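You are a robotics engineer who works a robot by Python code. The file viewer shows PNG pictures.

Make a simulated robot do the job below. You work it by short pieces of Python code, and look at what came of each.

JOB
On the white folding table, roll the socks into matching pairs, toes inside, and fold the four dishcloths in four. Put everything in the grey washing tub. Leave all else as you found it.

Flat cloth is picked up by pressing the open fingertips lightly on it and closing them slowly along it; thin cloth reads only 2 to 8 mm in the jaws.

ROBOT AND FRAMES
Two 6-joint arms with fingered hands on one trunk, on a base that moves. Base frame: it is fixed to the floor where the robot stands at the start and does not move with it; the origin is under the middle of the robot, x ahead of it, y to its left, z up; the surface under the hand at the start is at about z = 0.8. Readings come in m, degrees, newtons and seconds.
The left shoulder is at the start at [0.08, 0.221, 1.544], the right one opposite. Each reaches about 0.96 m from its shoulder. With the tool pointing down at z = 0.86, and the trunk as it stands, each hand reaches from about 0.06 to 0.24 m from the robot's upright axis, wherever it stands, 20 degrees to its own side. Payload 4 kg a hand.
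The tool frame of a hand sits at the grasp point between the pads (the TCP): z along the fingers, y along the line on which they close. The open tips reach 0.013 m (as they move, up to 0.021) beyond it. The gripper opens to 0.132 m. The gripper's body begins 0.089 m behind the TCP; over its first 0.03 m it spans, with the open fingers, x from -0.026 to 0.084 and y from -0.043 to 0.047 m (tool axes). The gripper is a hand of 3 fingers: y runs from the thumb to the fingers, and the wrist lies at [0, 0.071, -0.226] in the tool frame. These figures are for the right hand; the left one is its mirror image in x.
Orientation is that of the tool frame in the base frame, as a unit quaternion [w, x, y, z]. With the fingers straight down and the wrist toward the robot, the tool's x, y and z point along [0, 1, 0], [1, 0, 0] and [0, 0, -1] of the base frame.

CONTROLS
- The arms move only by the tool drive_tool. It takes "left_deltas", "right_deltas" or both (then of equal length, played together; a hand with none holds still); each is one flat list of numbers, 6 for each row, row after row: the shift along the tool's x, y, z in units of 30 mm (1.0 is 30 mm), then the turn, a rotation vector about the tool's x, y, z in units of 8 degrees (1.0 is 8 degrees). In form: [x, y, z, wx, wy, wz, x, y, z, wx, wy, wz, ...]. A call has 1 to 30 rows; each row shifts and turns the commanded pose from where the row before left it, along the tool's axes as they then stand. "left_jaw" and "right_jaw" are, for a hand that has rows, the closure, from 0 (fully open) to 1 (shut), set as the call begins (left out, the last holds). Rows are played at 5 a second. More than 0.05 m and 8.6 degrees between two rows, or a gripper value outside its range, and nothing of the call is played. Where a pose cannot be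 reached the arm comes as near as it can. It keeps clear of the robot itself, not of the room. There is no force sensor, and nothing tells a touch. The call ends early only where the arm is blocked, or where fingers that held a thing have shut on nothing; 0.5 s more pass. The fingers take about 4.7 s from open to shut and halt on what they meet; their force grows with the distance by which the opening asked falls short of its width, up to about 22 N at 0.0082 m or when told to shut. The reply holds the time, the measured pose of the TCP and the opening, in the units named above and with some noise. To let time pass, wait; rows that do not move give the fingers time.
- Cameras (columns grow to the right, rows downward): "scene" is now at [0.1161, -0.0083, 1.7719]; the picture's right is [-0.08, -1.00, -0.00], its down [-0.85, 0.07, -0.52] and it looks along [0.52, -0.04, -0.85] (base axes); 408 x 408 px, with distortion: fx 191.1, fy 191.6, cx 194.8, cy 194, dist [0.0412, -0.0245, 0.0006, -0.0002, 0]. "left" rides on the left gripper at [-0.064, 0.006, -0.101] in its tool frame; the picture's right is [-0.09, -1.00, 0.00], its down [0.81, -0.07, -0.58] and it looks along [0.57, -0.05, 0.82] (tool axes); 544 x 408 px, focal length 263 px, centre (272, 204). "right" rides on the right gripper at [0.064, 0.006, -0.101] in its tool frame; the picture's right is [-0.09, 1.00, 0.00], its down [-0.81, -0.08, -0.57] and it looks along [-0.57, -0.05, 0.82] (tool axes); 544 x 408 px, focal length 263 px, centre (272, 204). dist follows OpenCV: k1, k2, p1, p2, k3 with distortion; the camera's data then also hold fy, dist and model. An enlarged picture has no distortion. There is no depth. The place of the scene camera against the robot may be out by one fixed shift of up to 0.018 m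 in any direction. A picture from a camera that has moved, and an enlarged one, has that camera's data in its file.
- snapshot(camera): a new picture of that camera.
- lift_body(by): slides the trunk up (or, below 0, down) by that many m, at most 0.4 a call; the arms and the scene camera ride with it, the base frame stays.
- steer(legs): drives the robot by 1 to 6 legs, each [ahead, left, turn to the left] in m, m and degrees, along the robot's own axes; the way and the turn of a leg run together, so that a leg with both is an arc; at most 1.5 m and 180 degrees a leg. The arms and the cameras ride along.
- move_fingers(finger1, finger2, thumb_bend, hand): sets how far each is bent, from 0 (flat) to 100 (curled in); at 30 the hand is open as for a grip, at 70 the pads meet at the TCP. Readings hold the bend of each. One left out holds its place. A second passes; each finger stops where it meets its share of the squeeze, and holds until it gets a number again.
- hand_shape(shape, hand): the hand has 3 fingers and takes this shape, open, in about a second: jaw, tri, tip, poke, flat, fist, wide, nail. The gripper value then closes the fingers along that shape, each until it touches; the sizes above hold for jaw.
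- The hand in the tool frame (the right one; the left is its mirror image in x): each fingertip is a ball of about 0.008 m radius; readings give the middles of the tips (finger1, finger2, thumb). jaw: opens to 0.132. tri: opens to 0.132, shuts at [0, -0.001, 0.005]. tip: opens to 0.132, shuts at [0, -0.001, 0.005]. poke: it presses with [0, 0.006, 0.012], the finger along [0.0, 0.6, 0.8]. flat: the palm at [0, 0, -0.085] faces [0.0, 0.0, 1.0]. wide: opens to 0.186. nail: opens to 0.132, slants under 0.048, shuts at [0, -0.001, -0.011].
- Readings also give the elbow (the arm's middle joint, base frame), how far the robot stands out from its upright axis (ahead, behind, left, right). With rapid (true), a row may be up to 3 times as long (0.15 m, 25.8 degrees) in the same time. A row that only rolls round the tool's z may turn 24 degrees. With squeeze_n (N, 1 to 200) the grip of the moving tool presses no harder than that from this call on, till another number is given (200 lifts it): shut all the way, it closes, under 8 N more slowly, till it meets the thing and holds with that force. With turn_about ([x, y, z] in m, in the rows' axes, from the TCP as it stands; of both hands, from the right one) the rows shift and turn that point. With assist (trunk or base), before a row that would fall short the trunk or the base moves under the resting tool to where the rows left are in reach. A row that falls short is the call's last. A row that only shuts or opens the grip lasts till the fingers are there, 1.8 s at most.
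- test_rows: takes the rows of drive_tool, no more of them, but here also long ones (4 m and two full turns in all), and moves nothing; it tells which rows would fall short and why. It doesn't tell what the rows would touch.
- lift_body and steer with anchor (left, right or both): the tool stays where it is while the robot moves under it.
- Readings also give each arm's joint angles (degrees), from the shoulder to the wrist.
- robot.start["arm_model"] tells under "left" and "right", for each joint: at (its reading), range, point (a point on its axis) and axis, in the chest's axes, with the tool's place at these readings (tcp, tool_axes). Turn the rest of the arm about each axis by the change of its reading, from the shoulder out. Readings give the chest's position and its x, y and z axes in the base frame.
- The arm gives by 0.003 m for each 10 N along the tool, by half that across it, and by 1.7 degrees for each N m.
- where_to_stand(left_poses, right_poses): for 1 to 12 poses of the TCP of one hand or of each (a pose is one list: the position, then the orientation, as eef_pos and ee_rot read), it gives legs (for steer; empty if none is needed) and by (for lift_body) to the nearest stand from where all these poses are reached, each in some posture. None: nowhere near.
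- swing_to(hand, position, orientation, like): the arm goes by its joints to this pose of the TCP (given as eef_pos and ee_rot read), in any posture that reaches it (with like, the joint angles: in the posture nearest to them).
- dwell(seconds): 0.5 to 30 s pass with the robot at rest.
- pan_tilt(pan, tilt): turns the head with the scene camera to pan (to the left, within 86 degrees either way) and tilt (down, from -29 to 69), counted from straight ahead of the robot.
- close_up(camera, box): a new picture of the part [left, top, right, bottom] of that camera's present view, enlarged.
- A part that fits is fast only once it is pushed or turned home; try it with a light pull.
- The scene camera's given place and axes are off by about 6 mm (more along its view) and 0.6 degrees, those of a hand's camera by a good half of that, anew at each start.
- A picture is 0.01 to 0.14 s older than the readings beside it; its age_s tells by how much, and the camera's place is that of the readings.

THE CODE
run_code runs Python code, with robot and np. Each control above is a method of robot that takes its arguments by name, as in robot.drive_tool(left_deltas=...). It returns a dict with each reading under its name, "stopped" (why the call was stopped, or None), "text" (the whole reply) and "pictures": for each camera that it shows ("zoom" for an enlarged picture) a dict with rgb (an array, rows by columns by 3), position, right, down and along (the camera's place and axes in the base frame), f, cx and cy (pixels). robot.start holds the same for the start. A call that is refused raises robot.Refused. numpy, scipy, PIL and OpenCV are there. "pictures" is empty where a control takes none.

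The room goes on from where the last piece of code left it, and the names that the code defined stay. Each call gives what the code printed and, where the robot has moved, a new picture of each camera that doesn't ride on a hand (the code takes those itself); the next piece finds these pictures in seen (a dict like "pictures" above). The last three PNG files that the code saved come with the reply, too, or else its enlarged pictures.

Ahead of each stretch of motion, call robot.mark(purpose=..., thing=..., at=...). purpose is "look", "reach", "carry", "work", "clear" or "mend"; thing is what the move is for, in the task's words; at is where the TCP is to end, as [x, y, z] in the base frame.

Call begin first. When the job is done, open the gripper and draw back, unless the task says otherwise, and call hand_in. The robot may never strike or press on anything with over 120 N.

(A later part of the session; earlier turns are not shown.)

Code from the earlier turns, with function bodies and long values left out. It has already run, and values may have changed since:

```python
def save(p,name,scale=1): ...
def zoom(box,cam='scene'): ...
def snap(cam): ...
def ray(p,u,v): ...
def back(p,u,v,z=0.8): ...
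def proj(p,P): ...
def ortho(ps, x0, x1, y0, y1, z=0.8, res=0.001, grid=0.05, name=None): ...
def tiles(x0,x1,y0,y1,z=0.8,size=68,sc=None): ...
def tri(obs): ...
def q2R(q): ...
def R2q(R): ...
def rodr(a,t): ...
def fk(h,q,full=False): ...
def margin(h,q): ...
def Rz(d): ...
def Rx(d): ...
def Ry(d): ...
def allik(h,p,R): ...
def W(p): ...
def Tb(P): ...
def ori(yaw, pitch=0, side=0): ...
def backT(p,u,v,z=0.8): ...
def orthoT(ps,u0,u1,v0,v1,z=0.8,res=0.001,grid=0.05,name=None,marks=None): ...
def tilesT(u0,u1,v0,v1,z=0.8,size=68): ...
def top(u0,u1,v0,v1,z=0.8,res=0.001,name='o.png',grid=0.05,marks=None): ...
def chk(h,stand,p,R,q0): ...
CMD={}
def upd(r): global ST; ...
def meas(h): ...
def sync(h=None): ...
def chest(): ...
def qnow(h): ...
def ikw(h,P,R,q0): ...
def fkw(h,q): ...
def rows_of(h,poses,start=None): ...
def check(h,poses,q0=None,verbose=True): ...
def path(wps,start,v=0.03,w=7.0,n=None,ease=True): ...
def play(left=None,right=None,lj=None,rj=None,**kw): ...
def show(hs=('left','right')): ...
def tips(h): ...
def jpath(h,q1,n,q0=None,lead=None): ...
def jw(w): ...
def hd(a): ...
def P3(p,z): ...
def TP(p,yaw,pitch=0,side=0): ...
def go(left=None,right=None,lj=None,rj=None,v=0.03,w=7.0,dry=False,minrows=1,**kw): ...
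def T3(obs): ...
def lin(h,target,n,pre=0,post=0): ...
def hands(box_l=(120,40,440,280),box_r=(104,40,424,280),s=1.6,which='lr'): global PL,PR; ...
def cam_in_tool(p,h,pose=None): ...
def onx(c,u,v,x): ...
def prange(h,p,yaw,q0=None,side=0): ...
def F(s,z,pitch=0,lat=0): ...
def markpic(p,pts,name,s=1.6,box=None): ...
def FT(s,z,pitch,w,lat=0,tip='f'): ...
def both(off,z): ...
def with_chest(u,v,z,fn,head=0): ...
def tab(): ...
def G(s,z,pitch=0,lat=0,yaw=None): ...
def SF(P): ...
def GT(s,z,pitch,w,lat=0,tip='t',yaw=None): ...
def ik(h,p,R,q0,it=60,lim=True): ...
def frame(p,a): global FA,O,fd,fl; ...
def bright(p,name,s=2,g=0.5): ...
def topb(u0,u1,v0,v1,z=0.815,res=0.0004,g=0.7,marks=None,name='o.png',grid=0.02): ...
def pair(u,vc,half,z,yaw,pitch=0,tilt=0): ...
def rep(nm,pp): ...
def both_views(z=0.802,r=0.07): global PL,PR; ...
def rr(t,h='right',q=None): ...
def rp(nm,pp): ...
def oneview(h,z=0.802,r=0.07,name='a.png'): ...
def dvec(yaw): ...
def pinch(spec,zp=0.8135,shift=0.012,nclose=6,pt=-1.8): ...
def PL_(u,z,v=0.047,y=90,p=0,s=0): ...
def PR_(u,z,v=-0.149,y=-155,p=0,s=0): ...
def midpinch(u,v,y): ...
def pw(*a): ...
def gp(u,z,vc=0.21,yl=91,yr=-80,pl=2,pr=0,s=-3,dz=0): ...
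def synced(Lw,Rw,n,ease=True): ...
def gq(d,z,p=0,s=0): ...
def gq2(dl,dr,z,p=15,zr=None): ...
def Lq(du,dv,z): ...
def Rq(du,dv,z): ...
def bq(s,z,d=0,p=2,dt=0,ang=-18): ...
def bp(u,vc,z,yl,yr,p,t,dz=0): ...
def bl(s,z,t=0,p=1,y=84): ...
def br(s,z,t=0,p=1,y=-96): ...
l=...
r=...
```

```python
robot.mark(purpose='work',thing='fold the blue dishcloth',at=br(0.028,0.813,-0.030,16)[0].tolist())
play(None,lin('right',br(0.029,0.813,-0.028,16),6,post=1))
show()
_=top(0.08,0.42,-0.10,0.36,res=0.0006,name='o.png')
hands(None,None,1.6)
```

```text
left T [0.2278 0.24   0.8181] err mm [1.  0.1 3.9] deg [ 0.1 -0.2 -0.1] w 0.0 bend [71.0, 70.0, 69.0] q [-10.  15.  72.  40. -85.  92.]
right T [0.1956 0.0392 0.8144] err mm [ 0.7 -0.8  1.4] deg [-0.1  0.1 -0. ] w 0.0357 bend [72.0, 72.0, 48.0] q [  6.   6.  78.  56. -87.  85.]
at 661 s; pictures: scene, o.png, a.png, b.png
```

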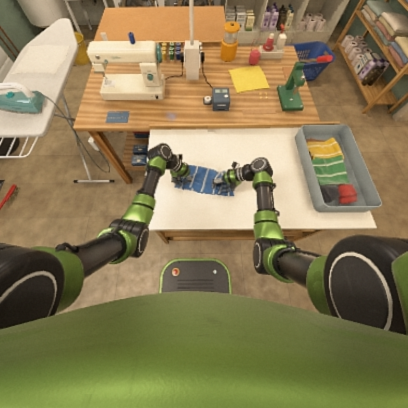

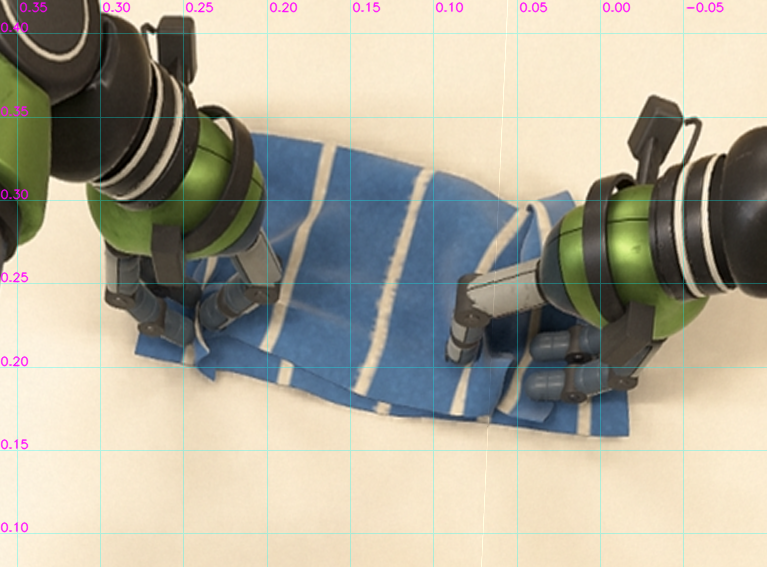

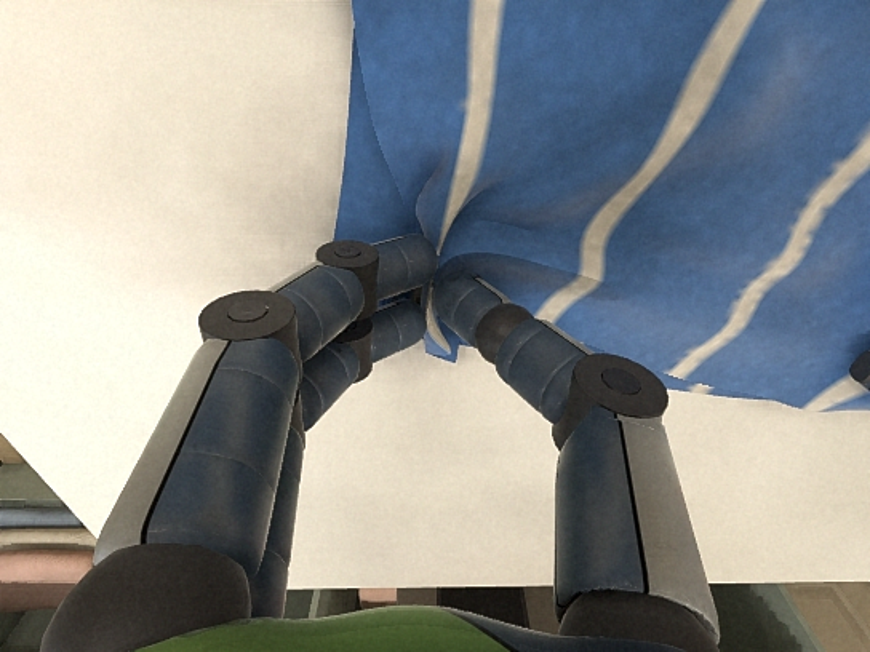

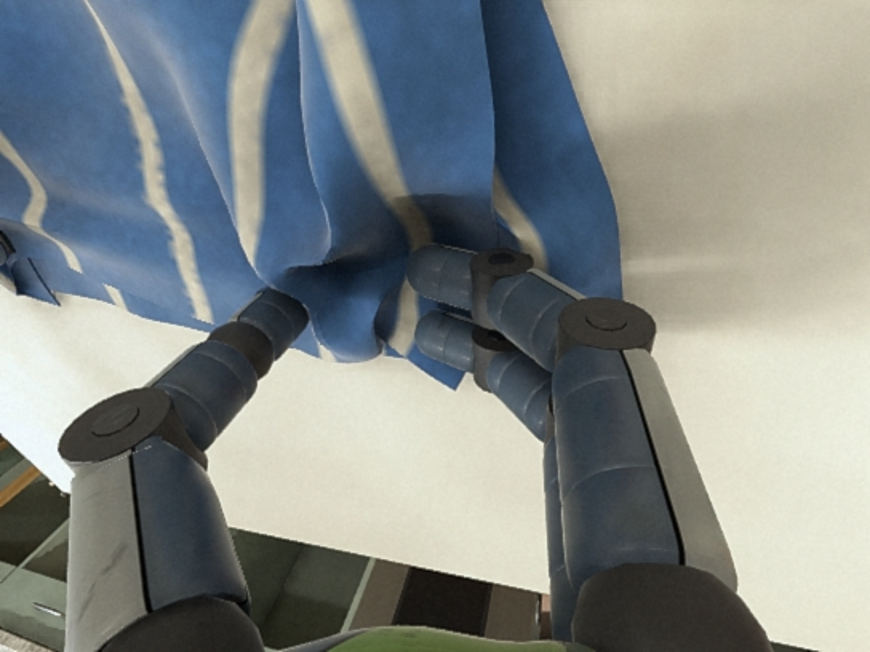

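```python
robot.mark(purpose='work',thing='fold the blue dishcloth',at=br(0.028,0.813,-0.058,20)[0].tolist())
play(None,lin('right',br(0.028,0.8128,-0.057,19),6,post=1))
show(); print(tips('right'))
_=top(0.08,0.42,-0.10,0.36,res=0.0006,name='o.png')
hands(None,None,1.6,'r')
```

```text
left T [0.2278 0.2399 0.8181] err mm [1.  0.  3.9] deg [ 0.1 -0.2 -0.1] w 0.0 bend [71.0, 70.0, 69.0] q [-10.  15.  72.  40. -85.  92.]
right T [0.1912 0.0106 0.8145] err mm [ 0.3 -0.7  1.7] deg [-0.   0.2 -0.1] w 0.0357 bend [72.0, 72.0, 48.0] q [ 12.   7.  77.  58. -91.  81.]
[[0.2019 0.0075 0.8106]
 [0.1799 0.009  0.81  ]
 [0.1953 0.0542 0.8245]]
at 663 s; pictures: scene, o.png, b.png
```

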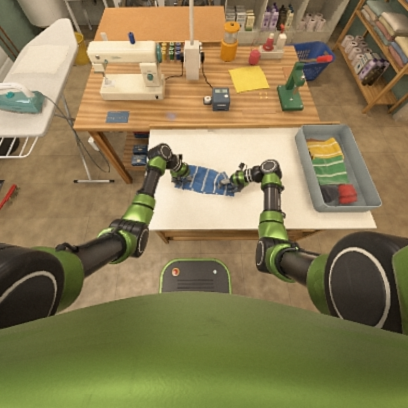

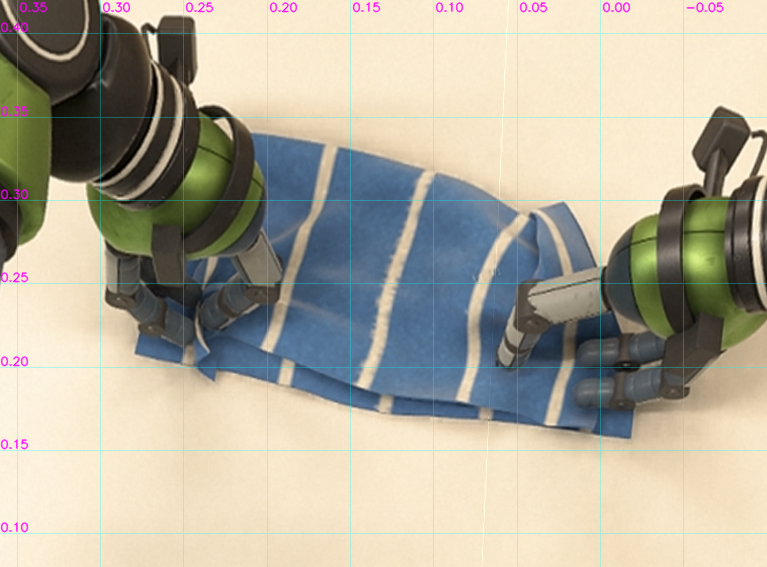

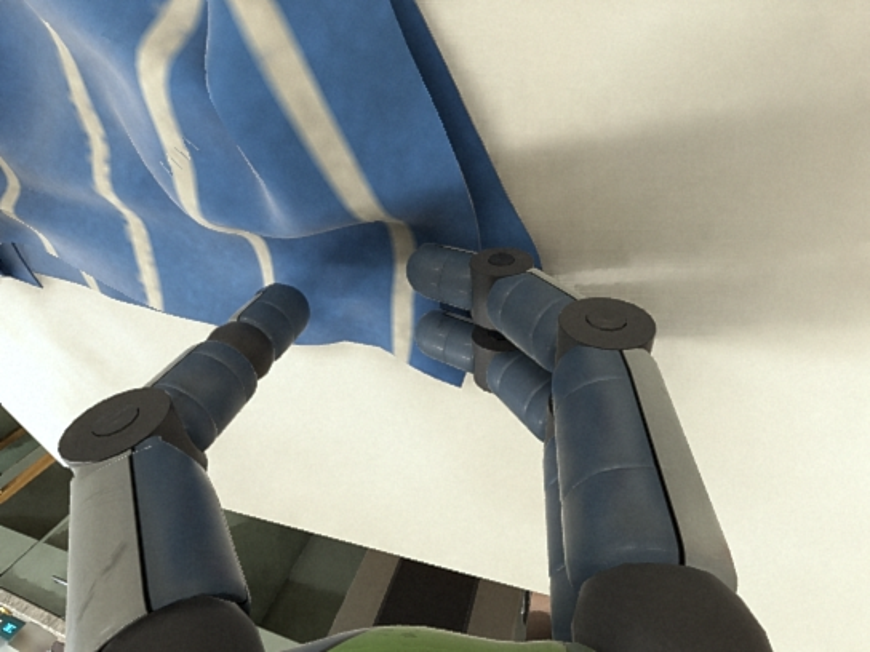

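```python
_=top(0.14,0.36,-0.06,0.16,res=0.0003,name='o.png',grid=0.02)
hands(None,None,1.6,'r')
```

```text
at 663 s; pictures: o.png, b.png
```

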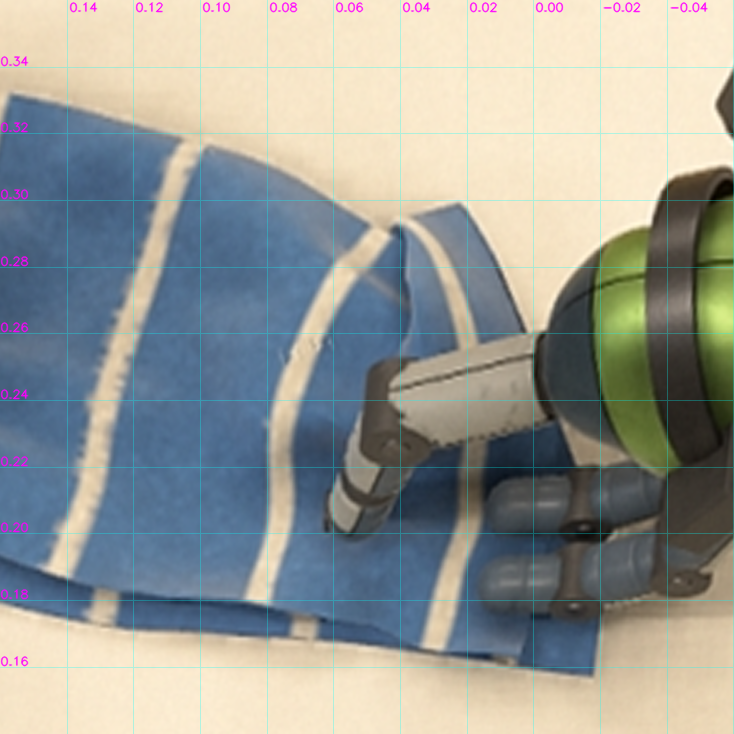

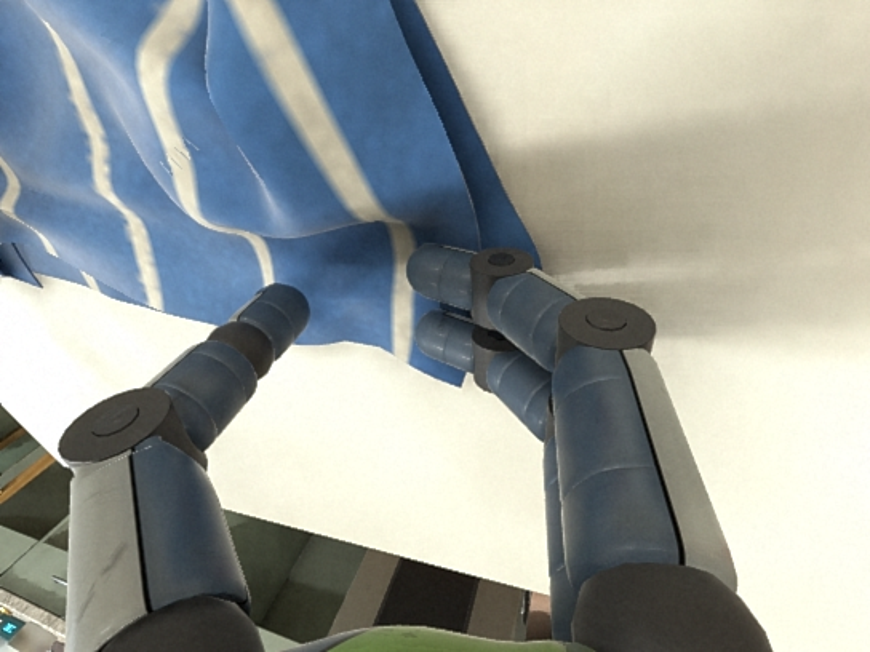

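```python
robot.mark(purpose='work',thing='fold the blue dishcloth',at=W((0.272,-0.02,0.813)).tolist())
go(None,[TP((0.192,0.010,0.826),-96,19),TP((0.235,0.014,0.840),-92,20),TP((0.273,0.022,0.832),-88,20),TP((0.275,0.023,0.820),-88,20)],v=0.016)
play(None,[TP((0.275,0.023,0.8150),-88,20),TP((0.275,0.023,0.8130),-88,20),TP((0.275,0.023,0.8130),-88,20)])
show(('right',)); print(tips('right'))
play(None,lin('right',TP((0.274,-0.006,0.8130),-93,20),6,post=1))
show(('right',))
_=top(0.08,0.42,-0.10,0.36,res=0.0006,name='o.png')
hands(None,None,1.6,'r')
```

```text
right T [0.2759 0.0226 0.8148] err mm [ 0.9 -0.4  1.8] deg [-0.   0.3 -0.3] w 0.0358 bend [72.0, 72.0, 48.0] q [  8.  26.  49.  58. -91.  71.]
[[0.2869 0.021  0.8109]
 [0.2649 0.0194 0.8102]
 [0.2738 0.0661 0.8256]]
right T [ 0.2745 -0.006   0.8153] err mm [0.5 0.  2.3] deg [ 0.2  0.2 -0. ] w 0.0358 bend [72.0, 72.0, 48.0] q [ 12.  24.  52.  59. -90.  73.]
at 667 s; pictures: scene, o.png, b.png
```

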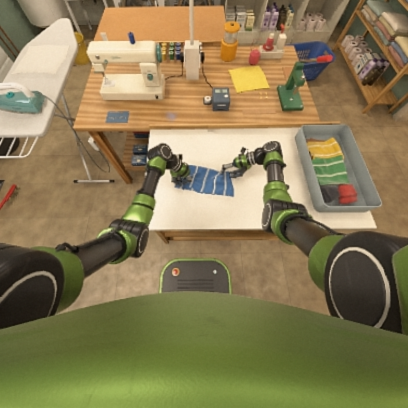

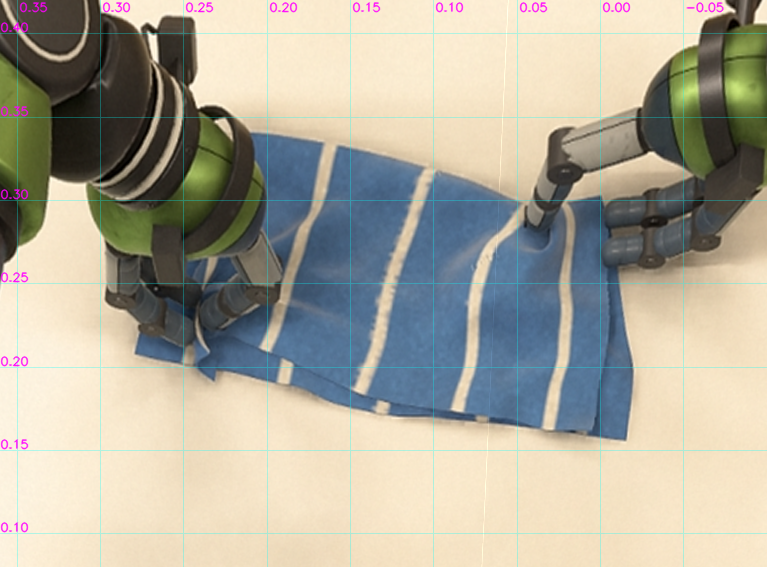

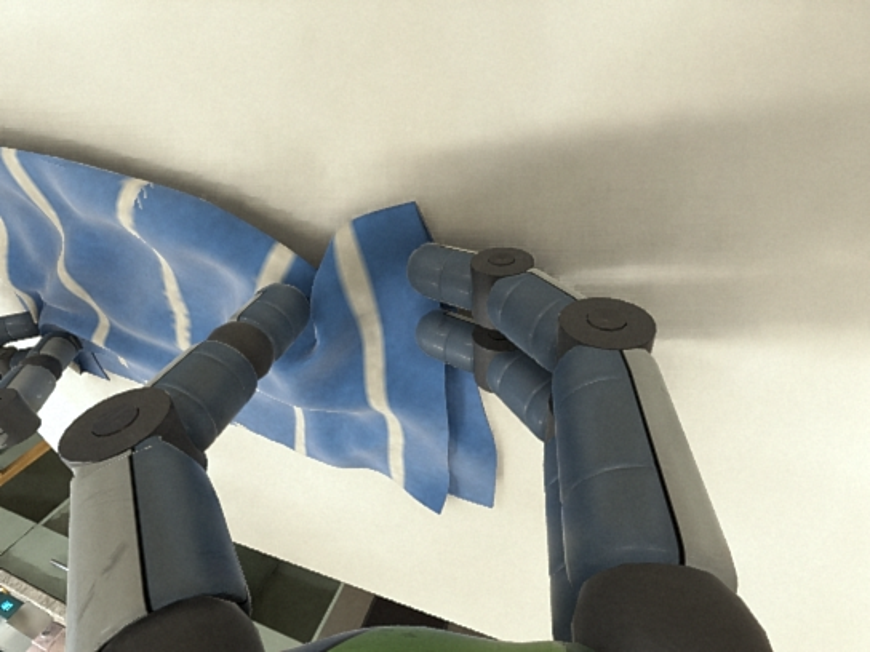

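```python
robot.mark(purpose='work',thing='fold the blue dishcloth',at=W((0.273,-0.024,0.813)).tolist())
play(None,lin('right',TP((0.273,-0.024,0.8135),-96,26),5,post=1))
show(('right',)); print(tips('right'))
_=top(0.08,0.42,-0.10,0.36,res=0.0006,name='o.png')
hands(None,None,1.6,'r')
```

```text
right T [ 0.2741 -0.0242  0.815 ] err mm [ 1.1 -0.2  1.5] deg [-0.   0.  -0.4] w 0.0359 bend [72.0, 72.0, 48.0] q [ 16.  26.  47.  64. -92.  69.]
[[ 0.2848 -0.0268  0.8109]
 [ 0.2628 -0.0254  0.8102]
 [ 0.2778  0.0177  0.8303]]
at 670 s; pictures: scene, o.png, b.png
```

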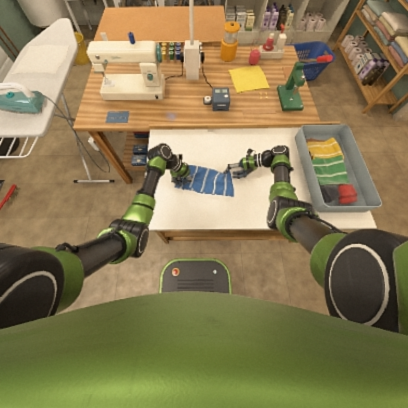

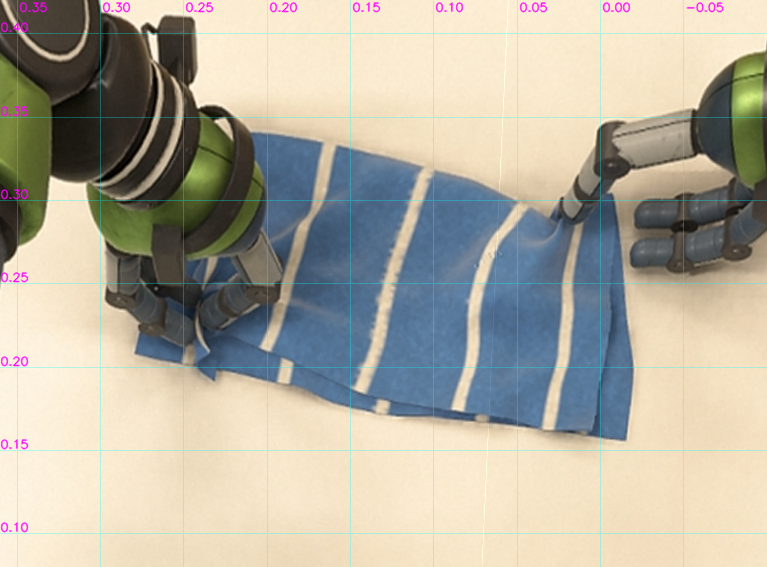

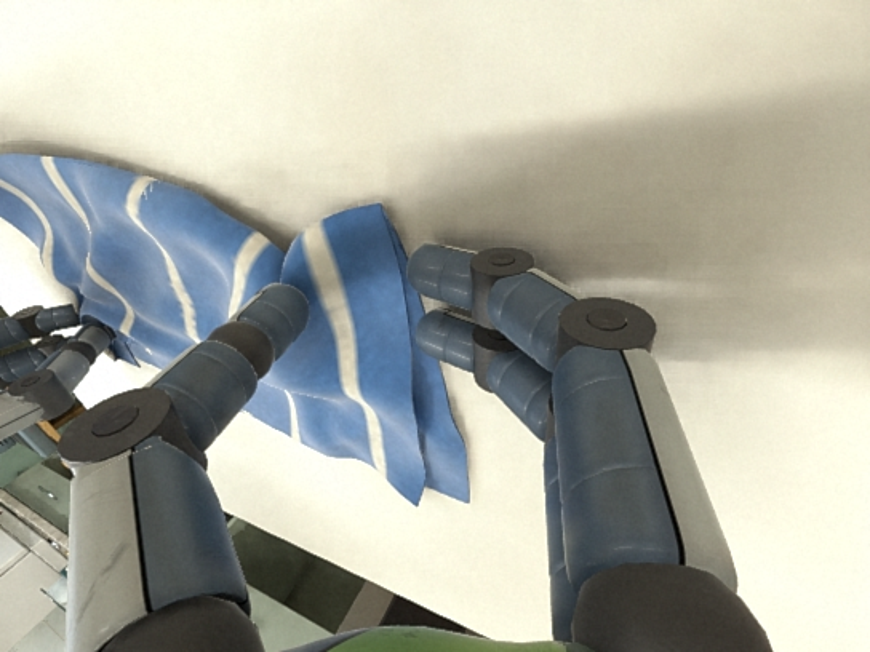

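```python
robot.mark(purpose='reach',thing='blue dishcloth',at=W((0.252,0.123,0.8143)).tolist())
play(None,lin('right',TP((0.273,-0.024,0.832),-96,22),2))
wps=[TP((0.268,0.02,0.848),-98,12),TP((0.256,0.10,0.846),-100,2),TP((0.252,0.123,0.834),-100,-1.2)]
go(None,wps,rj=jw(0.062),v=0.016)
show(); print(tips('right'), tips('left'))
_=top(0.08,0.42,-0.10,0.36,res=0.0006,name='o.png')
hands(None,None,1.6,'r')
```

```text
left T [0.2279 0.2402 0.8181] err mm [1.  0.4 3.9] deg [ 0.2 -0.1 -0.1] w 0.0 bend [71.0, 70.0, 69.0] q [-10.  15.  72.  40. -85.  92.]
right T [0.253 0.123 0.836] err mm [ 1. -0.  2.] deg [-0.1  0.5 -0.1] w 0.0618 bend [51.0, 51.0, 51.0] q [-12.  16.  74.  36. -76. 107.]
[[0.2581 0.0826 0.8316]
 [0.2353 0.0869 0.8317]
 [0.26   0.1624 0.8311]] [[0.2407 0.244  0.8119]
 [0.2173 0.2488 0.812 ]
 [0.227  0.2293 0.8141]]
at 673 s; pictures: scene, o.png, b.png
```

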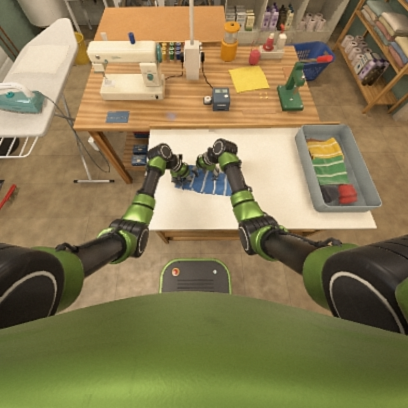

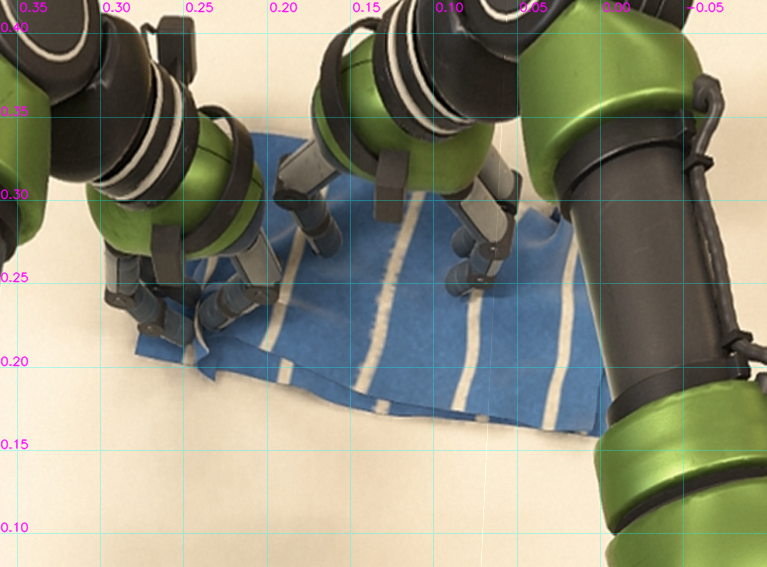

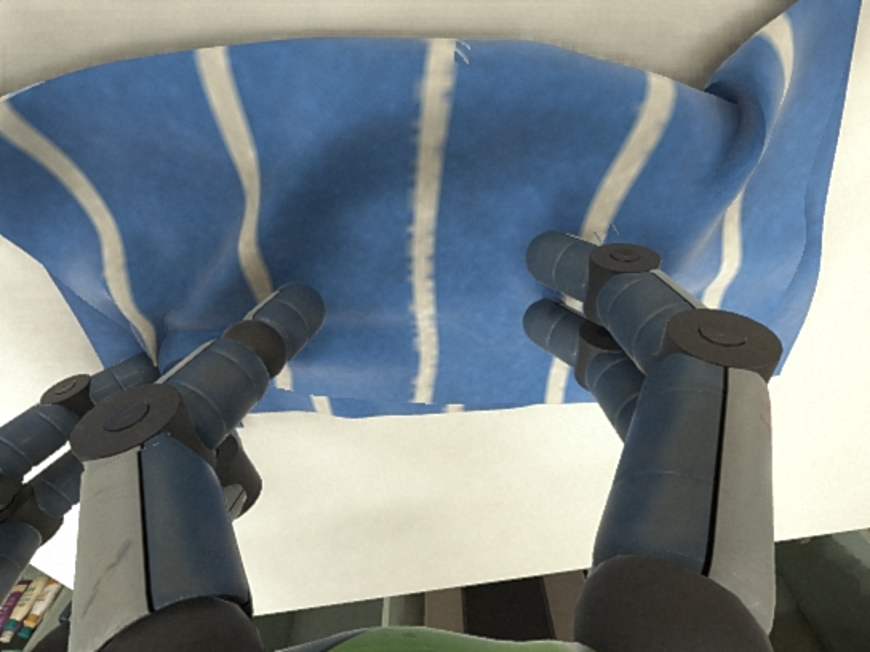

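```python
play(None,[TP((0.252,0.124,0.826),-100,-1.2),TP((0.252,0.124,0.819),-100,-1.2),TP((0.252,0.124,0.8143),-100,-1.2),TP((0.252,0.124,0.8143),-100,-1.2)])
show(('right',))
robot.mark(purpose='work',thing='fold the blue dishcloth',at=W((0.222,0.243,0.826)).tolist())
play([TP((0.227,0.240,0.819),84,0),TP((0.226,0.241,0.825),84,0)])
play(lin('left',TP((0.222,0.245,0.828),84,-3),4),lj=jw(0.035))
show()
_=top(0.14,0.36,0.12,0.34,res=0.0003,name='o.png',grid=0.02)
hands(None,None,1.6,'l')
```

```text
right T [0.2531 0.1246 0.8159] err mm [1.1 0.6 1.6] deg [-0.1  0.5 -0.1] w 0.0618 bend [51.0, 51.0, 51.0] q [-12.  17.  70.  37. -73. 105.]
left T [0.2225 0.245  0.8293] err mm [0.5 0.  1.3] deg [ 0.2  0.1 -0. ] w 0.0361 bend [59.0, 59.0, 59.0] q [-11.  14.  76.  37. -87.  94.]
right T [0.2532 0.1246 0.8159] err mm [1.2 0.6 1.6] deg [-0.   0.4 -0.1] w 0.0618 bend [51.0, 51.0, 51.0] q [-12.  17.  70.  37. -73. 105.]
at 676 s; pictures: scene, o.png, a.png
```

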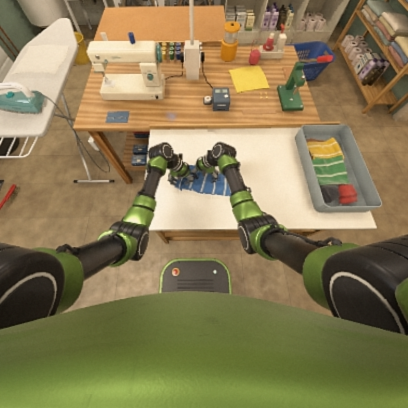

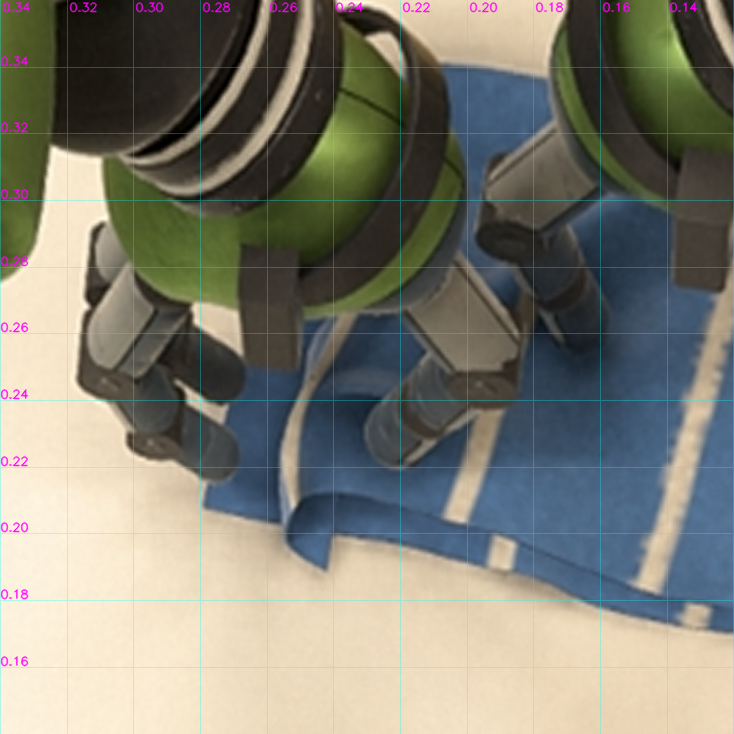

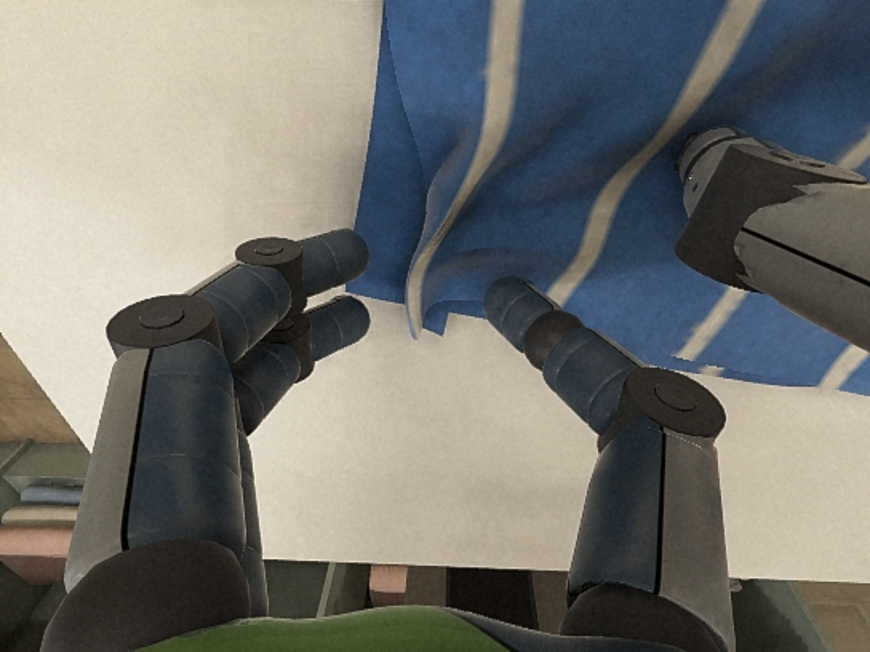

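```python
robot.mark(purpose='work',thing='fold the blue dishcloth',at=W((0.198,0.298,0.820)).tolist())
go([TP((0.205,0.245,0.832),84,-6),TP((0.189,0.246,0.828),84,-8),TP((0.188,0.247,0.8195),84,-8)],None,v=0.012)
print(tips('left'))
play(lin('left',TP((0.194,0.278,0.8195),84,-8),6,post=1))
show(('left',)); print(tips('left'))
_=top(0.14,0.36,0.14,0.36,res=0.0003,name='o.png',grid=0.02)
hands(None,None,1.6,'l')
```

```text
[[0.2035 0.2724 0.8193]
 [0.1798 0.274  0.819 ]
 [0.186  0.222  0.8129]]
left T [0.1949 0.2785 0.821 ] err mm [0.9 0.5 1.5] deg [ 0.2 -0.1 -0. ] w 0.036 bend [59.0, 59.0, 59.0] q [-10.   9.  82.  32. -88.  94.]
[[0.21   0.3035 0.8194]
 [0.1862 0.3052 0.8191]
 [0.1924 0.2532 0.8132]]
at 679 s; pictures: scene, o.png, a.png
```

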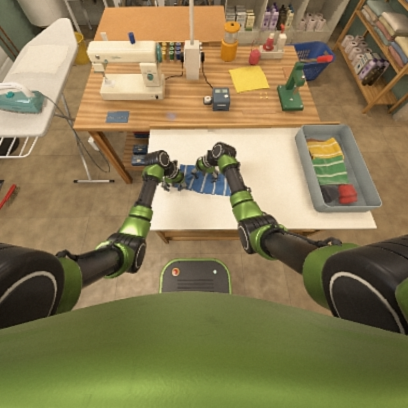

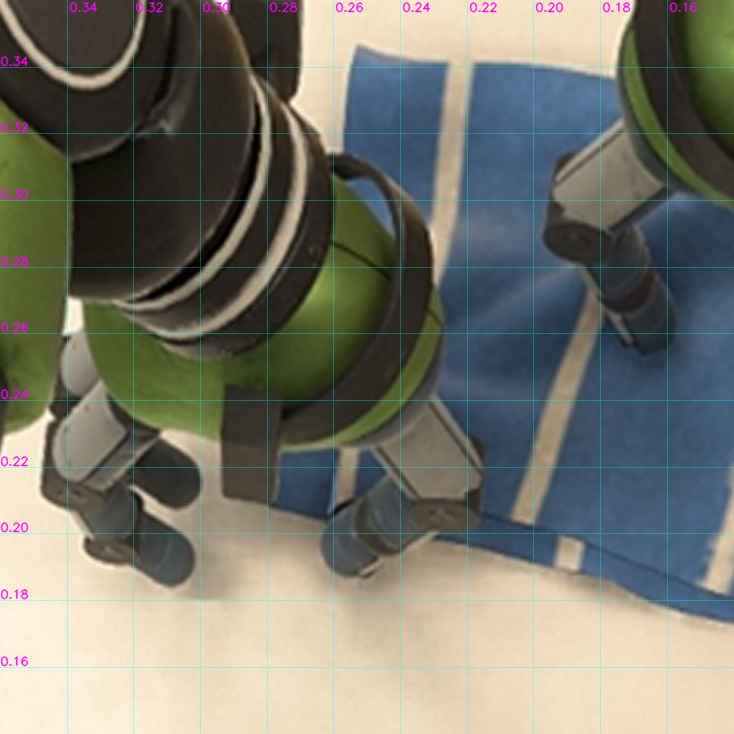

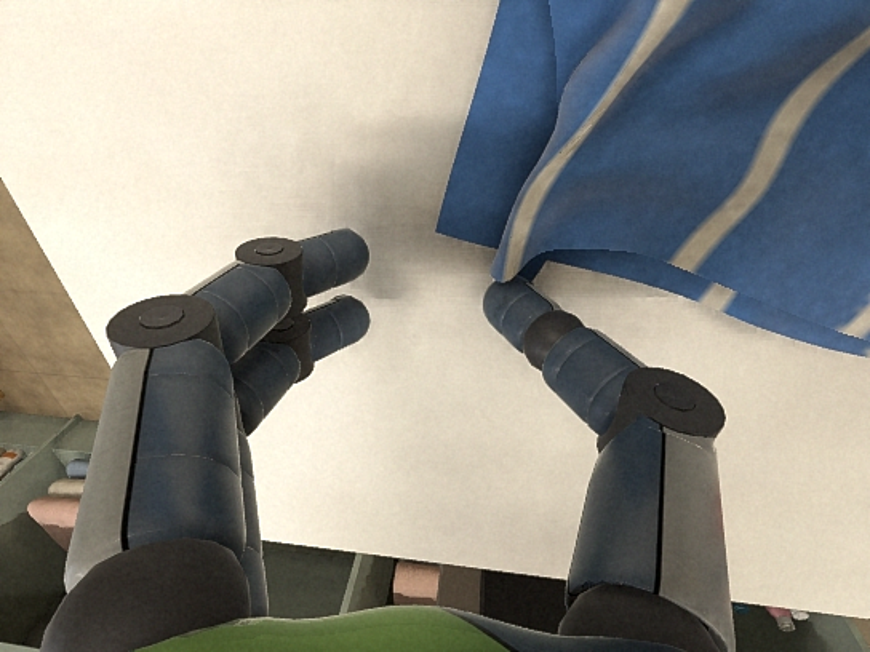

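```python
PL=snap('left'); save(zoom((260,110,400,215),'left'),'b.png',1.6)
oneview('left',z=0.802,r=0.06,name='a.png')
_=top(0.16,0.26,0.20,0.30,res=0.00015,name='o.png',grid=0.02)
```

```text
at 679 s; pictures: b.png, a.png, o.png
```

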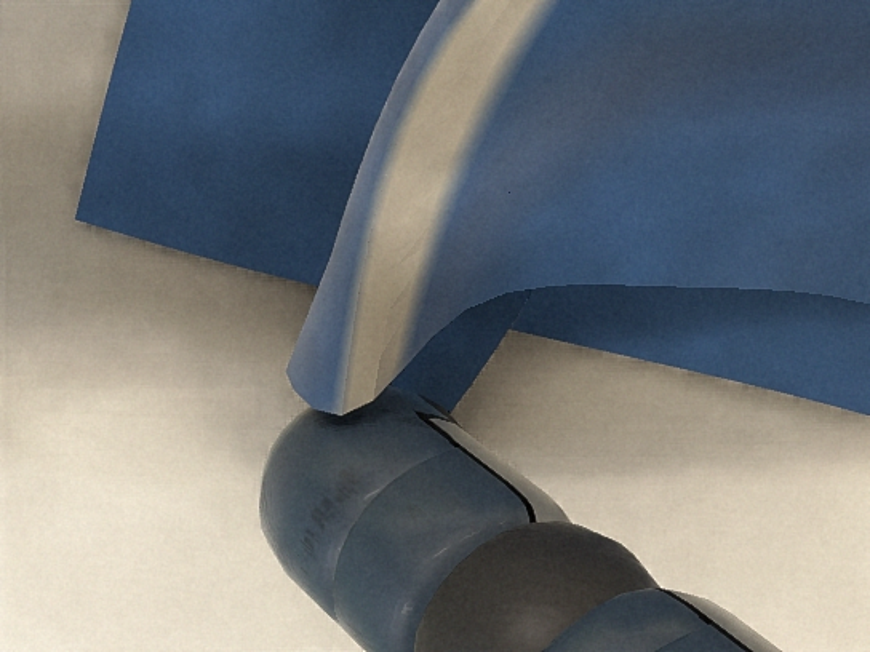

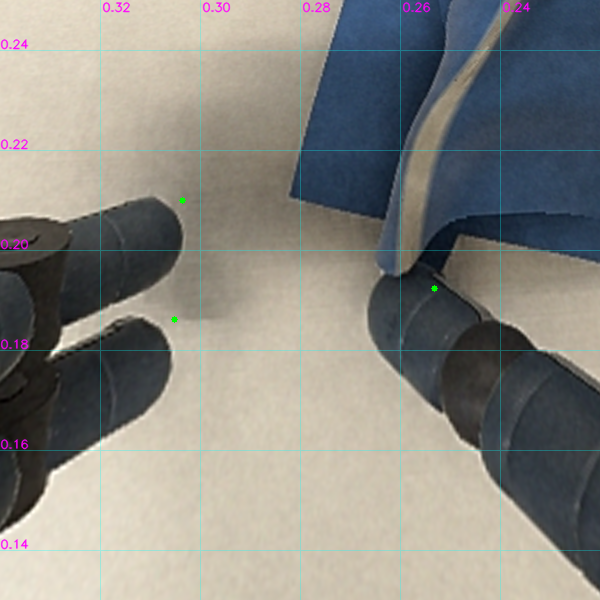

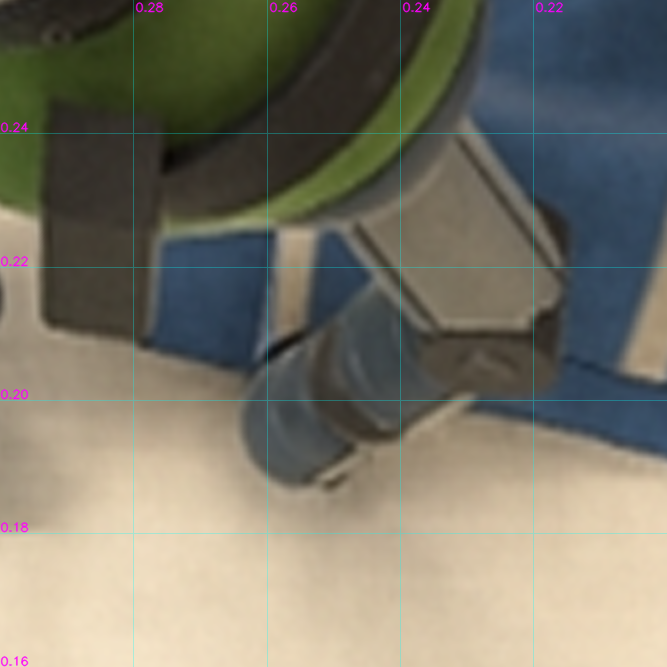

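```python
play([TP((0.194,0.279,0.8165),84,-8),TP((0.194,0.279,0.8150),84,-8),TP((0.194,0.279,0.8150),84,-8)])
show(('left',))
play(lin('left',TP((0.203,0.307,0.8152),84,-8),6,post=1))
show(('left',)); print(tips('left'))
_=top(0.14,0.36,0.14,0.36,res=0.0003,name='o.png',grid=0.02)
hands(None,None,1.6,'l')
```

```text
left T [0.1952 0.279  0.8183] err mm [ 1.2 -0.   3.3] deg [ 0.3 -0.3 -0. ] w 0.0361 bend [59.0, 59.0, 59.0] q [-10.   9.  82.  32. -88.  94.]
left T [0.2043 0.3071 0.819 ] err mm [1.3 0.1 3.8] deg [ 0.4 -0.3 -0. ] w 0.0354 bend [59.0, 59.0, 59.0] q [ -6.  10.  81.  32. -90.  91.]
[[0.2194 0.3321 0.8173]
 [0.1957 0.3337 0.817 ]
 [0.2021 0.281  0.8112]]
at 682 s; pictures: scene, o.png, a.png
```

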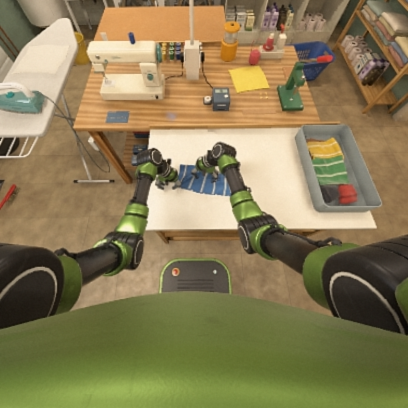

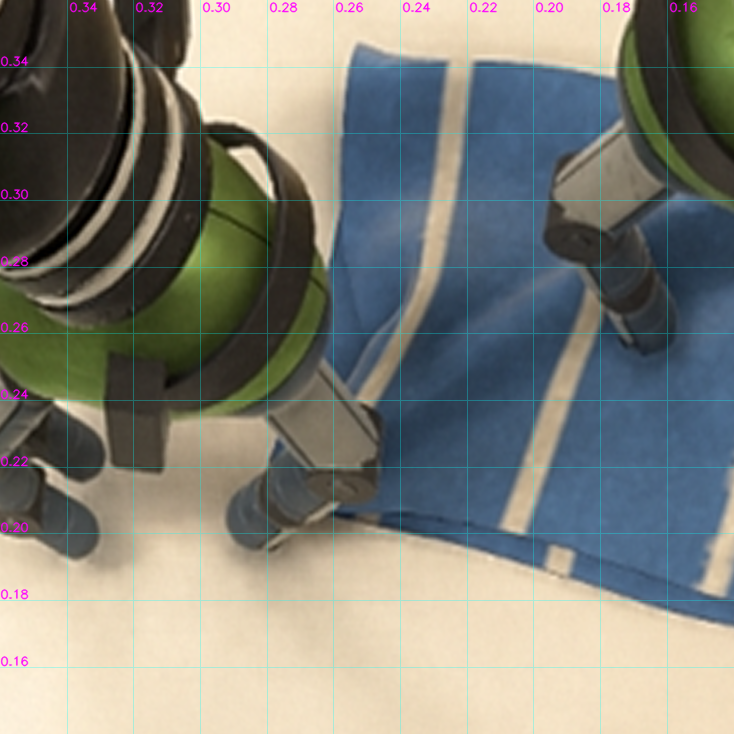

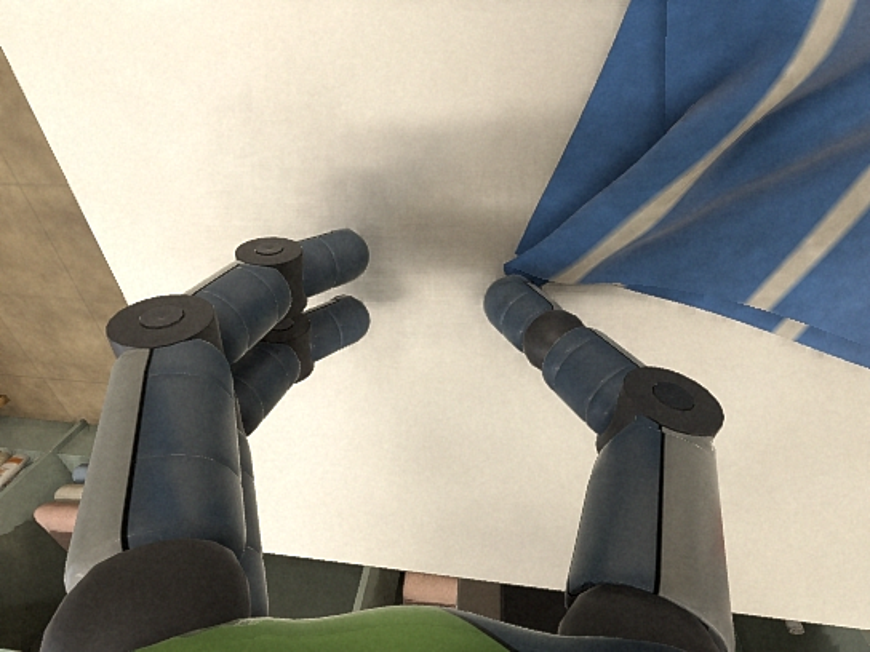

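```python
play(lin('left',TP((0.206,0.315,0.8155),84,-8),2)+[TP((0.206,0.316,0.822),84,-8),TP((0.204,0.320,0.835),84,-7),TP((0.200,0.328,0.850),84,-6)])
show(('left',)); print(tips('left'))
_=top(0.14,0.36,0.14,0.36,res=0.0003,name='o.png',grid=0.02)
hands(None,None,1.6,'l')
```

```text
left T [0.2009 0.3286 0.8513] err mm [0.9 0.6 1.3] deg [ 0.1 -0.4 -0.2] w 0.0346 bend [59.0, 59.0, 60.0] q [ -3.   8.  88.  34. -96.  91.]
[[0.2159 0.3536 0.8489]
 [0.1922 0.3552 0.8485]
 [0.1977 0.3031 0.8451]]
at 683 s; pictures: scene, o.png, a.png
```

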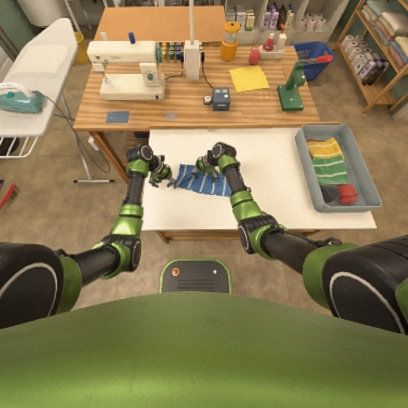

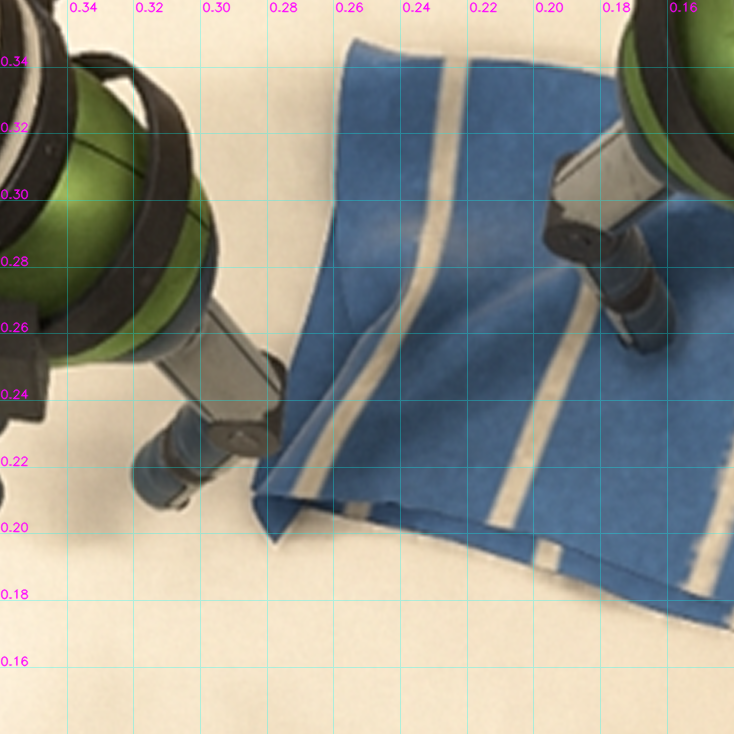

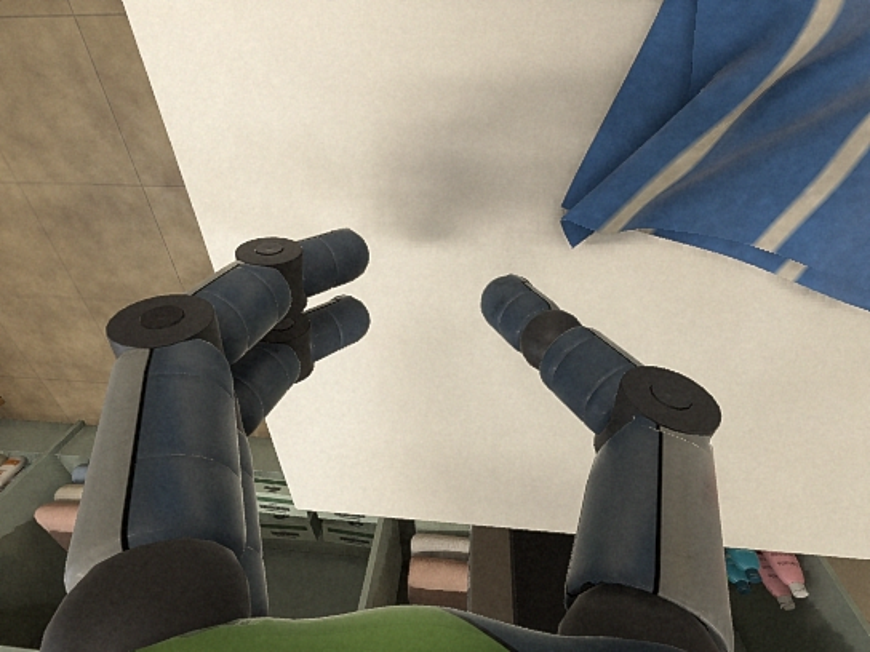

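```python
robot.mark(purpose='reach',thing='blue dishcloth',at=W((0.252,0.124,0.8143)).tolist())
Lp=go([TP((0.18,0.36,0.90),80,-3),TP((0.10,0.40,0.98),65,5)],None,v=0.016,dry=True)['left']
print(len(Lp))
play(Lp,[CMD['right']]*13,rj=1)
show()
hands(None,None,1.6,'r')
_=top(0.08,0.42,-0.10,0.36,res=0.0006,name='o.png')
```

```text
left rows 13 min margin 0 max joint step 3 bad [(6, np.float64(0.012)), (7, np.float64(0.0344)), (8, np.float64(0.0569)), (9, np.float64(0.0796)), (10, np.float64(0.1022)), (11, np.float64(0.1249)), (12, np.float64(0.1362))] end q [  14.    4.  114.   53. -115.   85.]
13
left T [0.1676 0.3725 0.9211] err mm [ 67.6 -27.5 -58.9] deg [ -6.1  -0.4 -11.7] w 0.0346 bend [59.0, 59.0, 60.0] q [   5.    6.  101.   41. -115.   87.]
right T [0.2533 0.1249 0.8163] err mm [1.3 0.9 2. ] deg [-0.   0.4 -0.1] w 0.004 bend [67.0, 67.0, 70.0] q [-12.  17.  70.  37. -73. 105.]
at 687 s; pictures: scene, b.png, o.png
```

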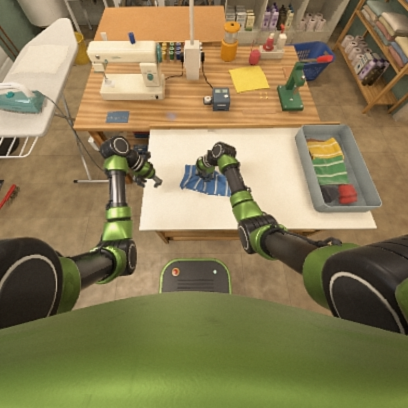

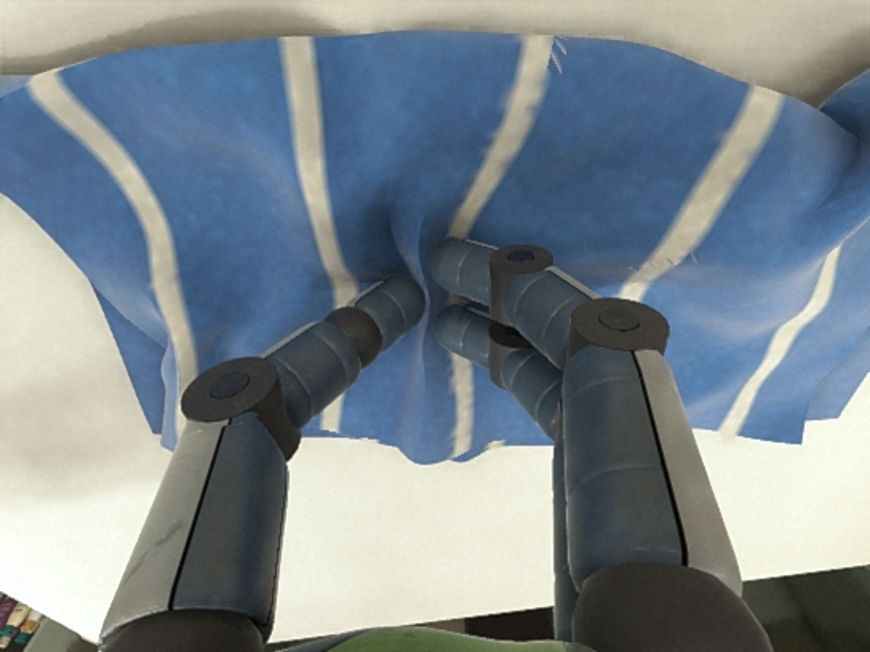

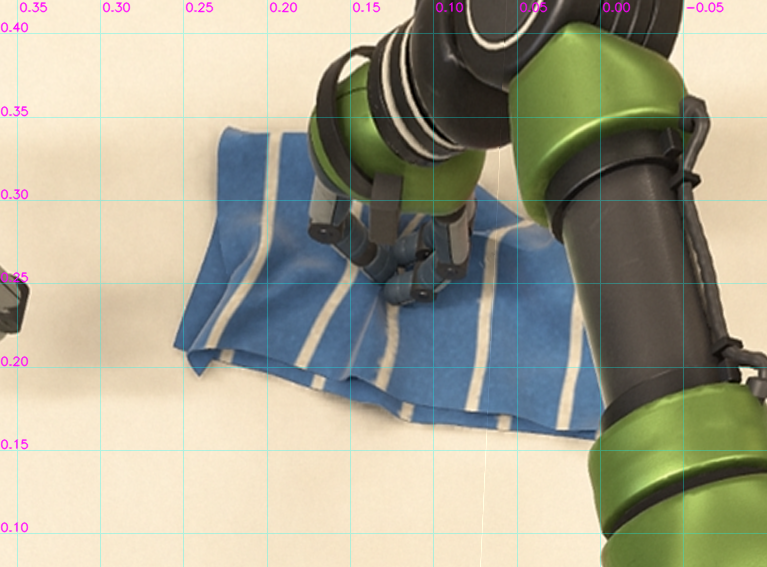

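```python
keep=CMD['right']; sync(); CMD['right']=keep
show(); print(tips('right'))
oneview('right',z=0.804,r=0.08,name='a.png')
_=top(0.14,0.34,0.02,0.22,res=0.00025,name='o.png',grid=0.02)
PL=snap('left'); save(PL,'b.png',1.5)
```

```text
left T [0.1676 0.3725 0.9211] err mm [0. 0. 0.] deg [0. 0. 0.] w 0.0346 bend [59.0, 59.0, 60.0] q [   5.    6.  101.   41. -115.   87.]
right T [0.2533 0.1249 0.8163] err mm [1.3 0.9 2. ] deg [-0.   0.4 -0.1] w 0.004 bend [67.0, 67.0, 70.0] q [-12.  17.  70.  37. -73. 105.]
[[0.2636 0.1109 0.8117]
 [0.2388 0.1146 0.8115]
 [0.2543 0.1352 0.8114]]
at 687 s; pictures: a.png, o.png, b.png
```

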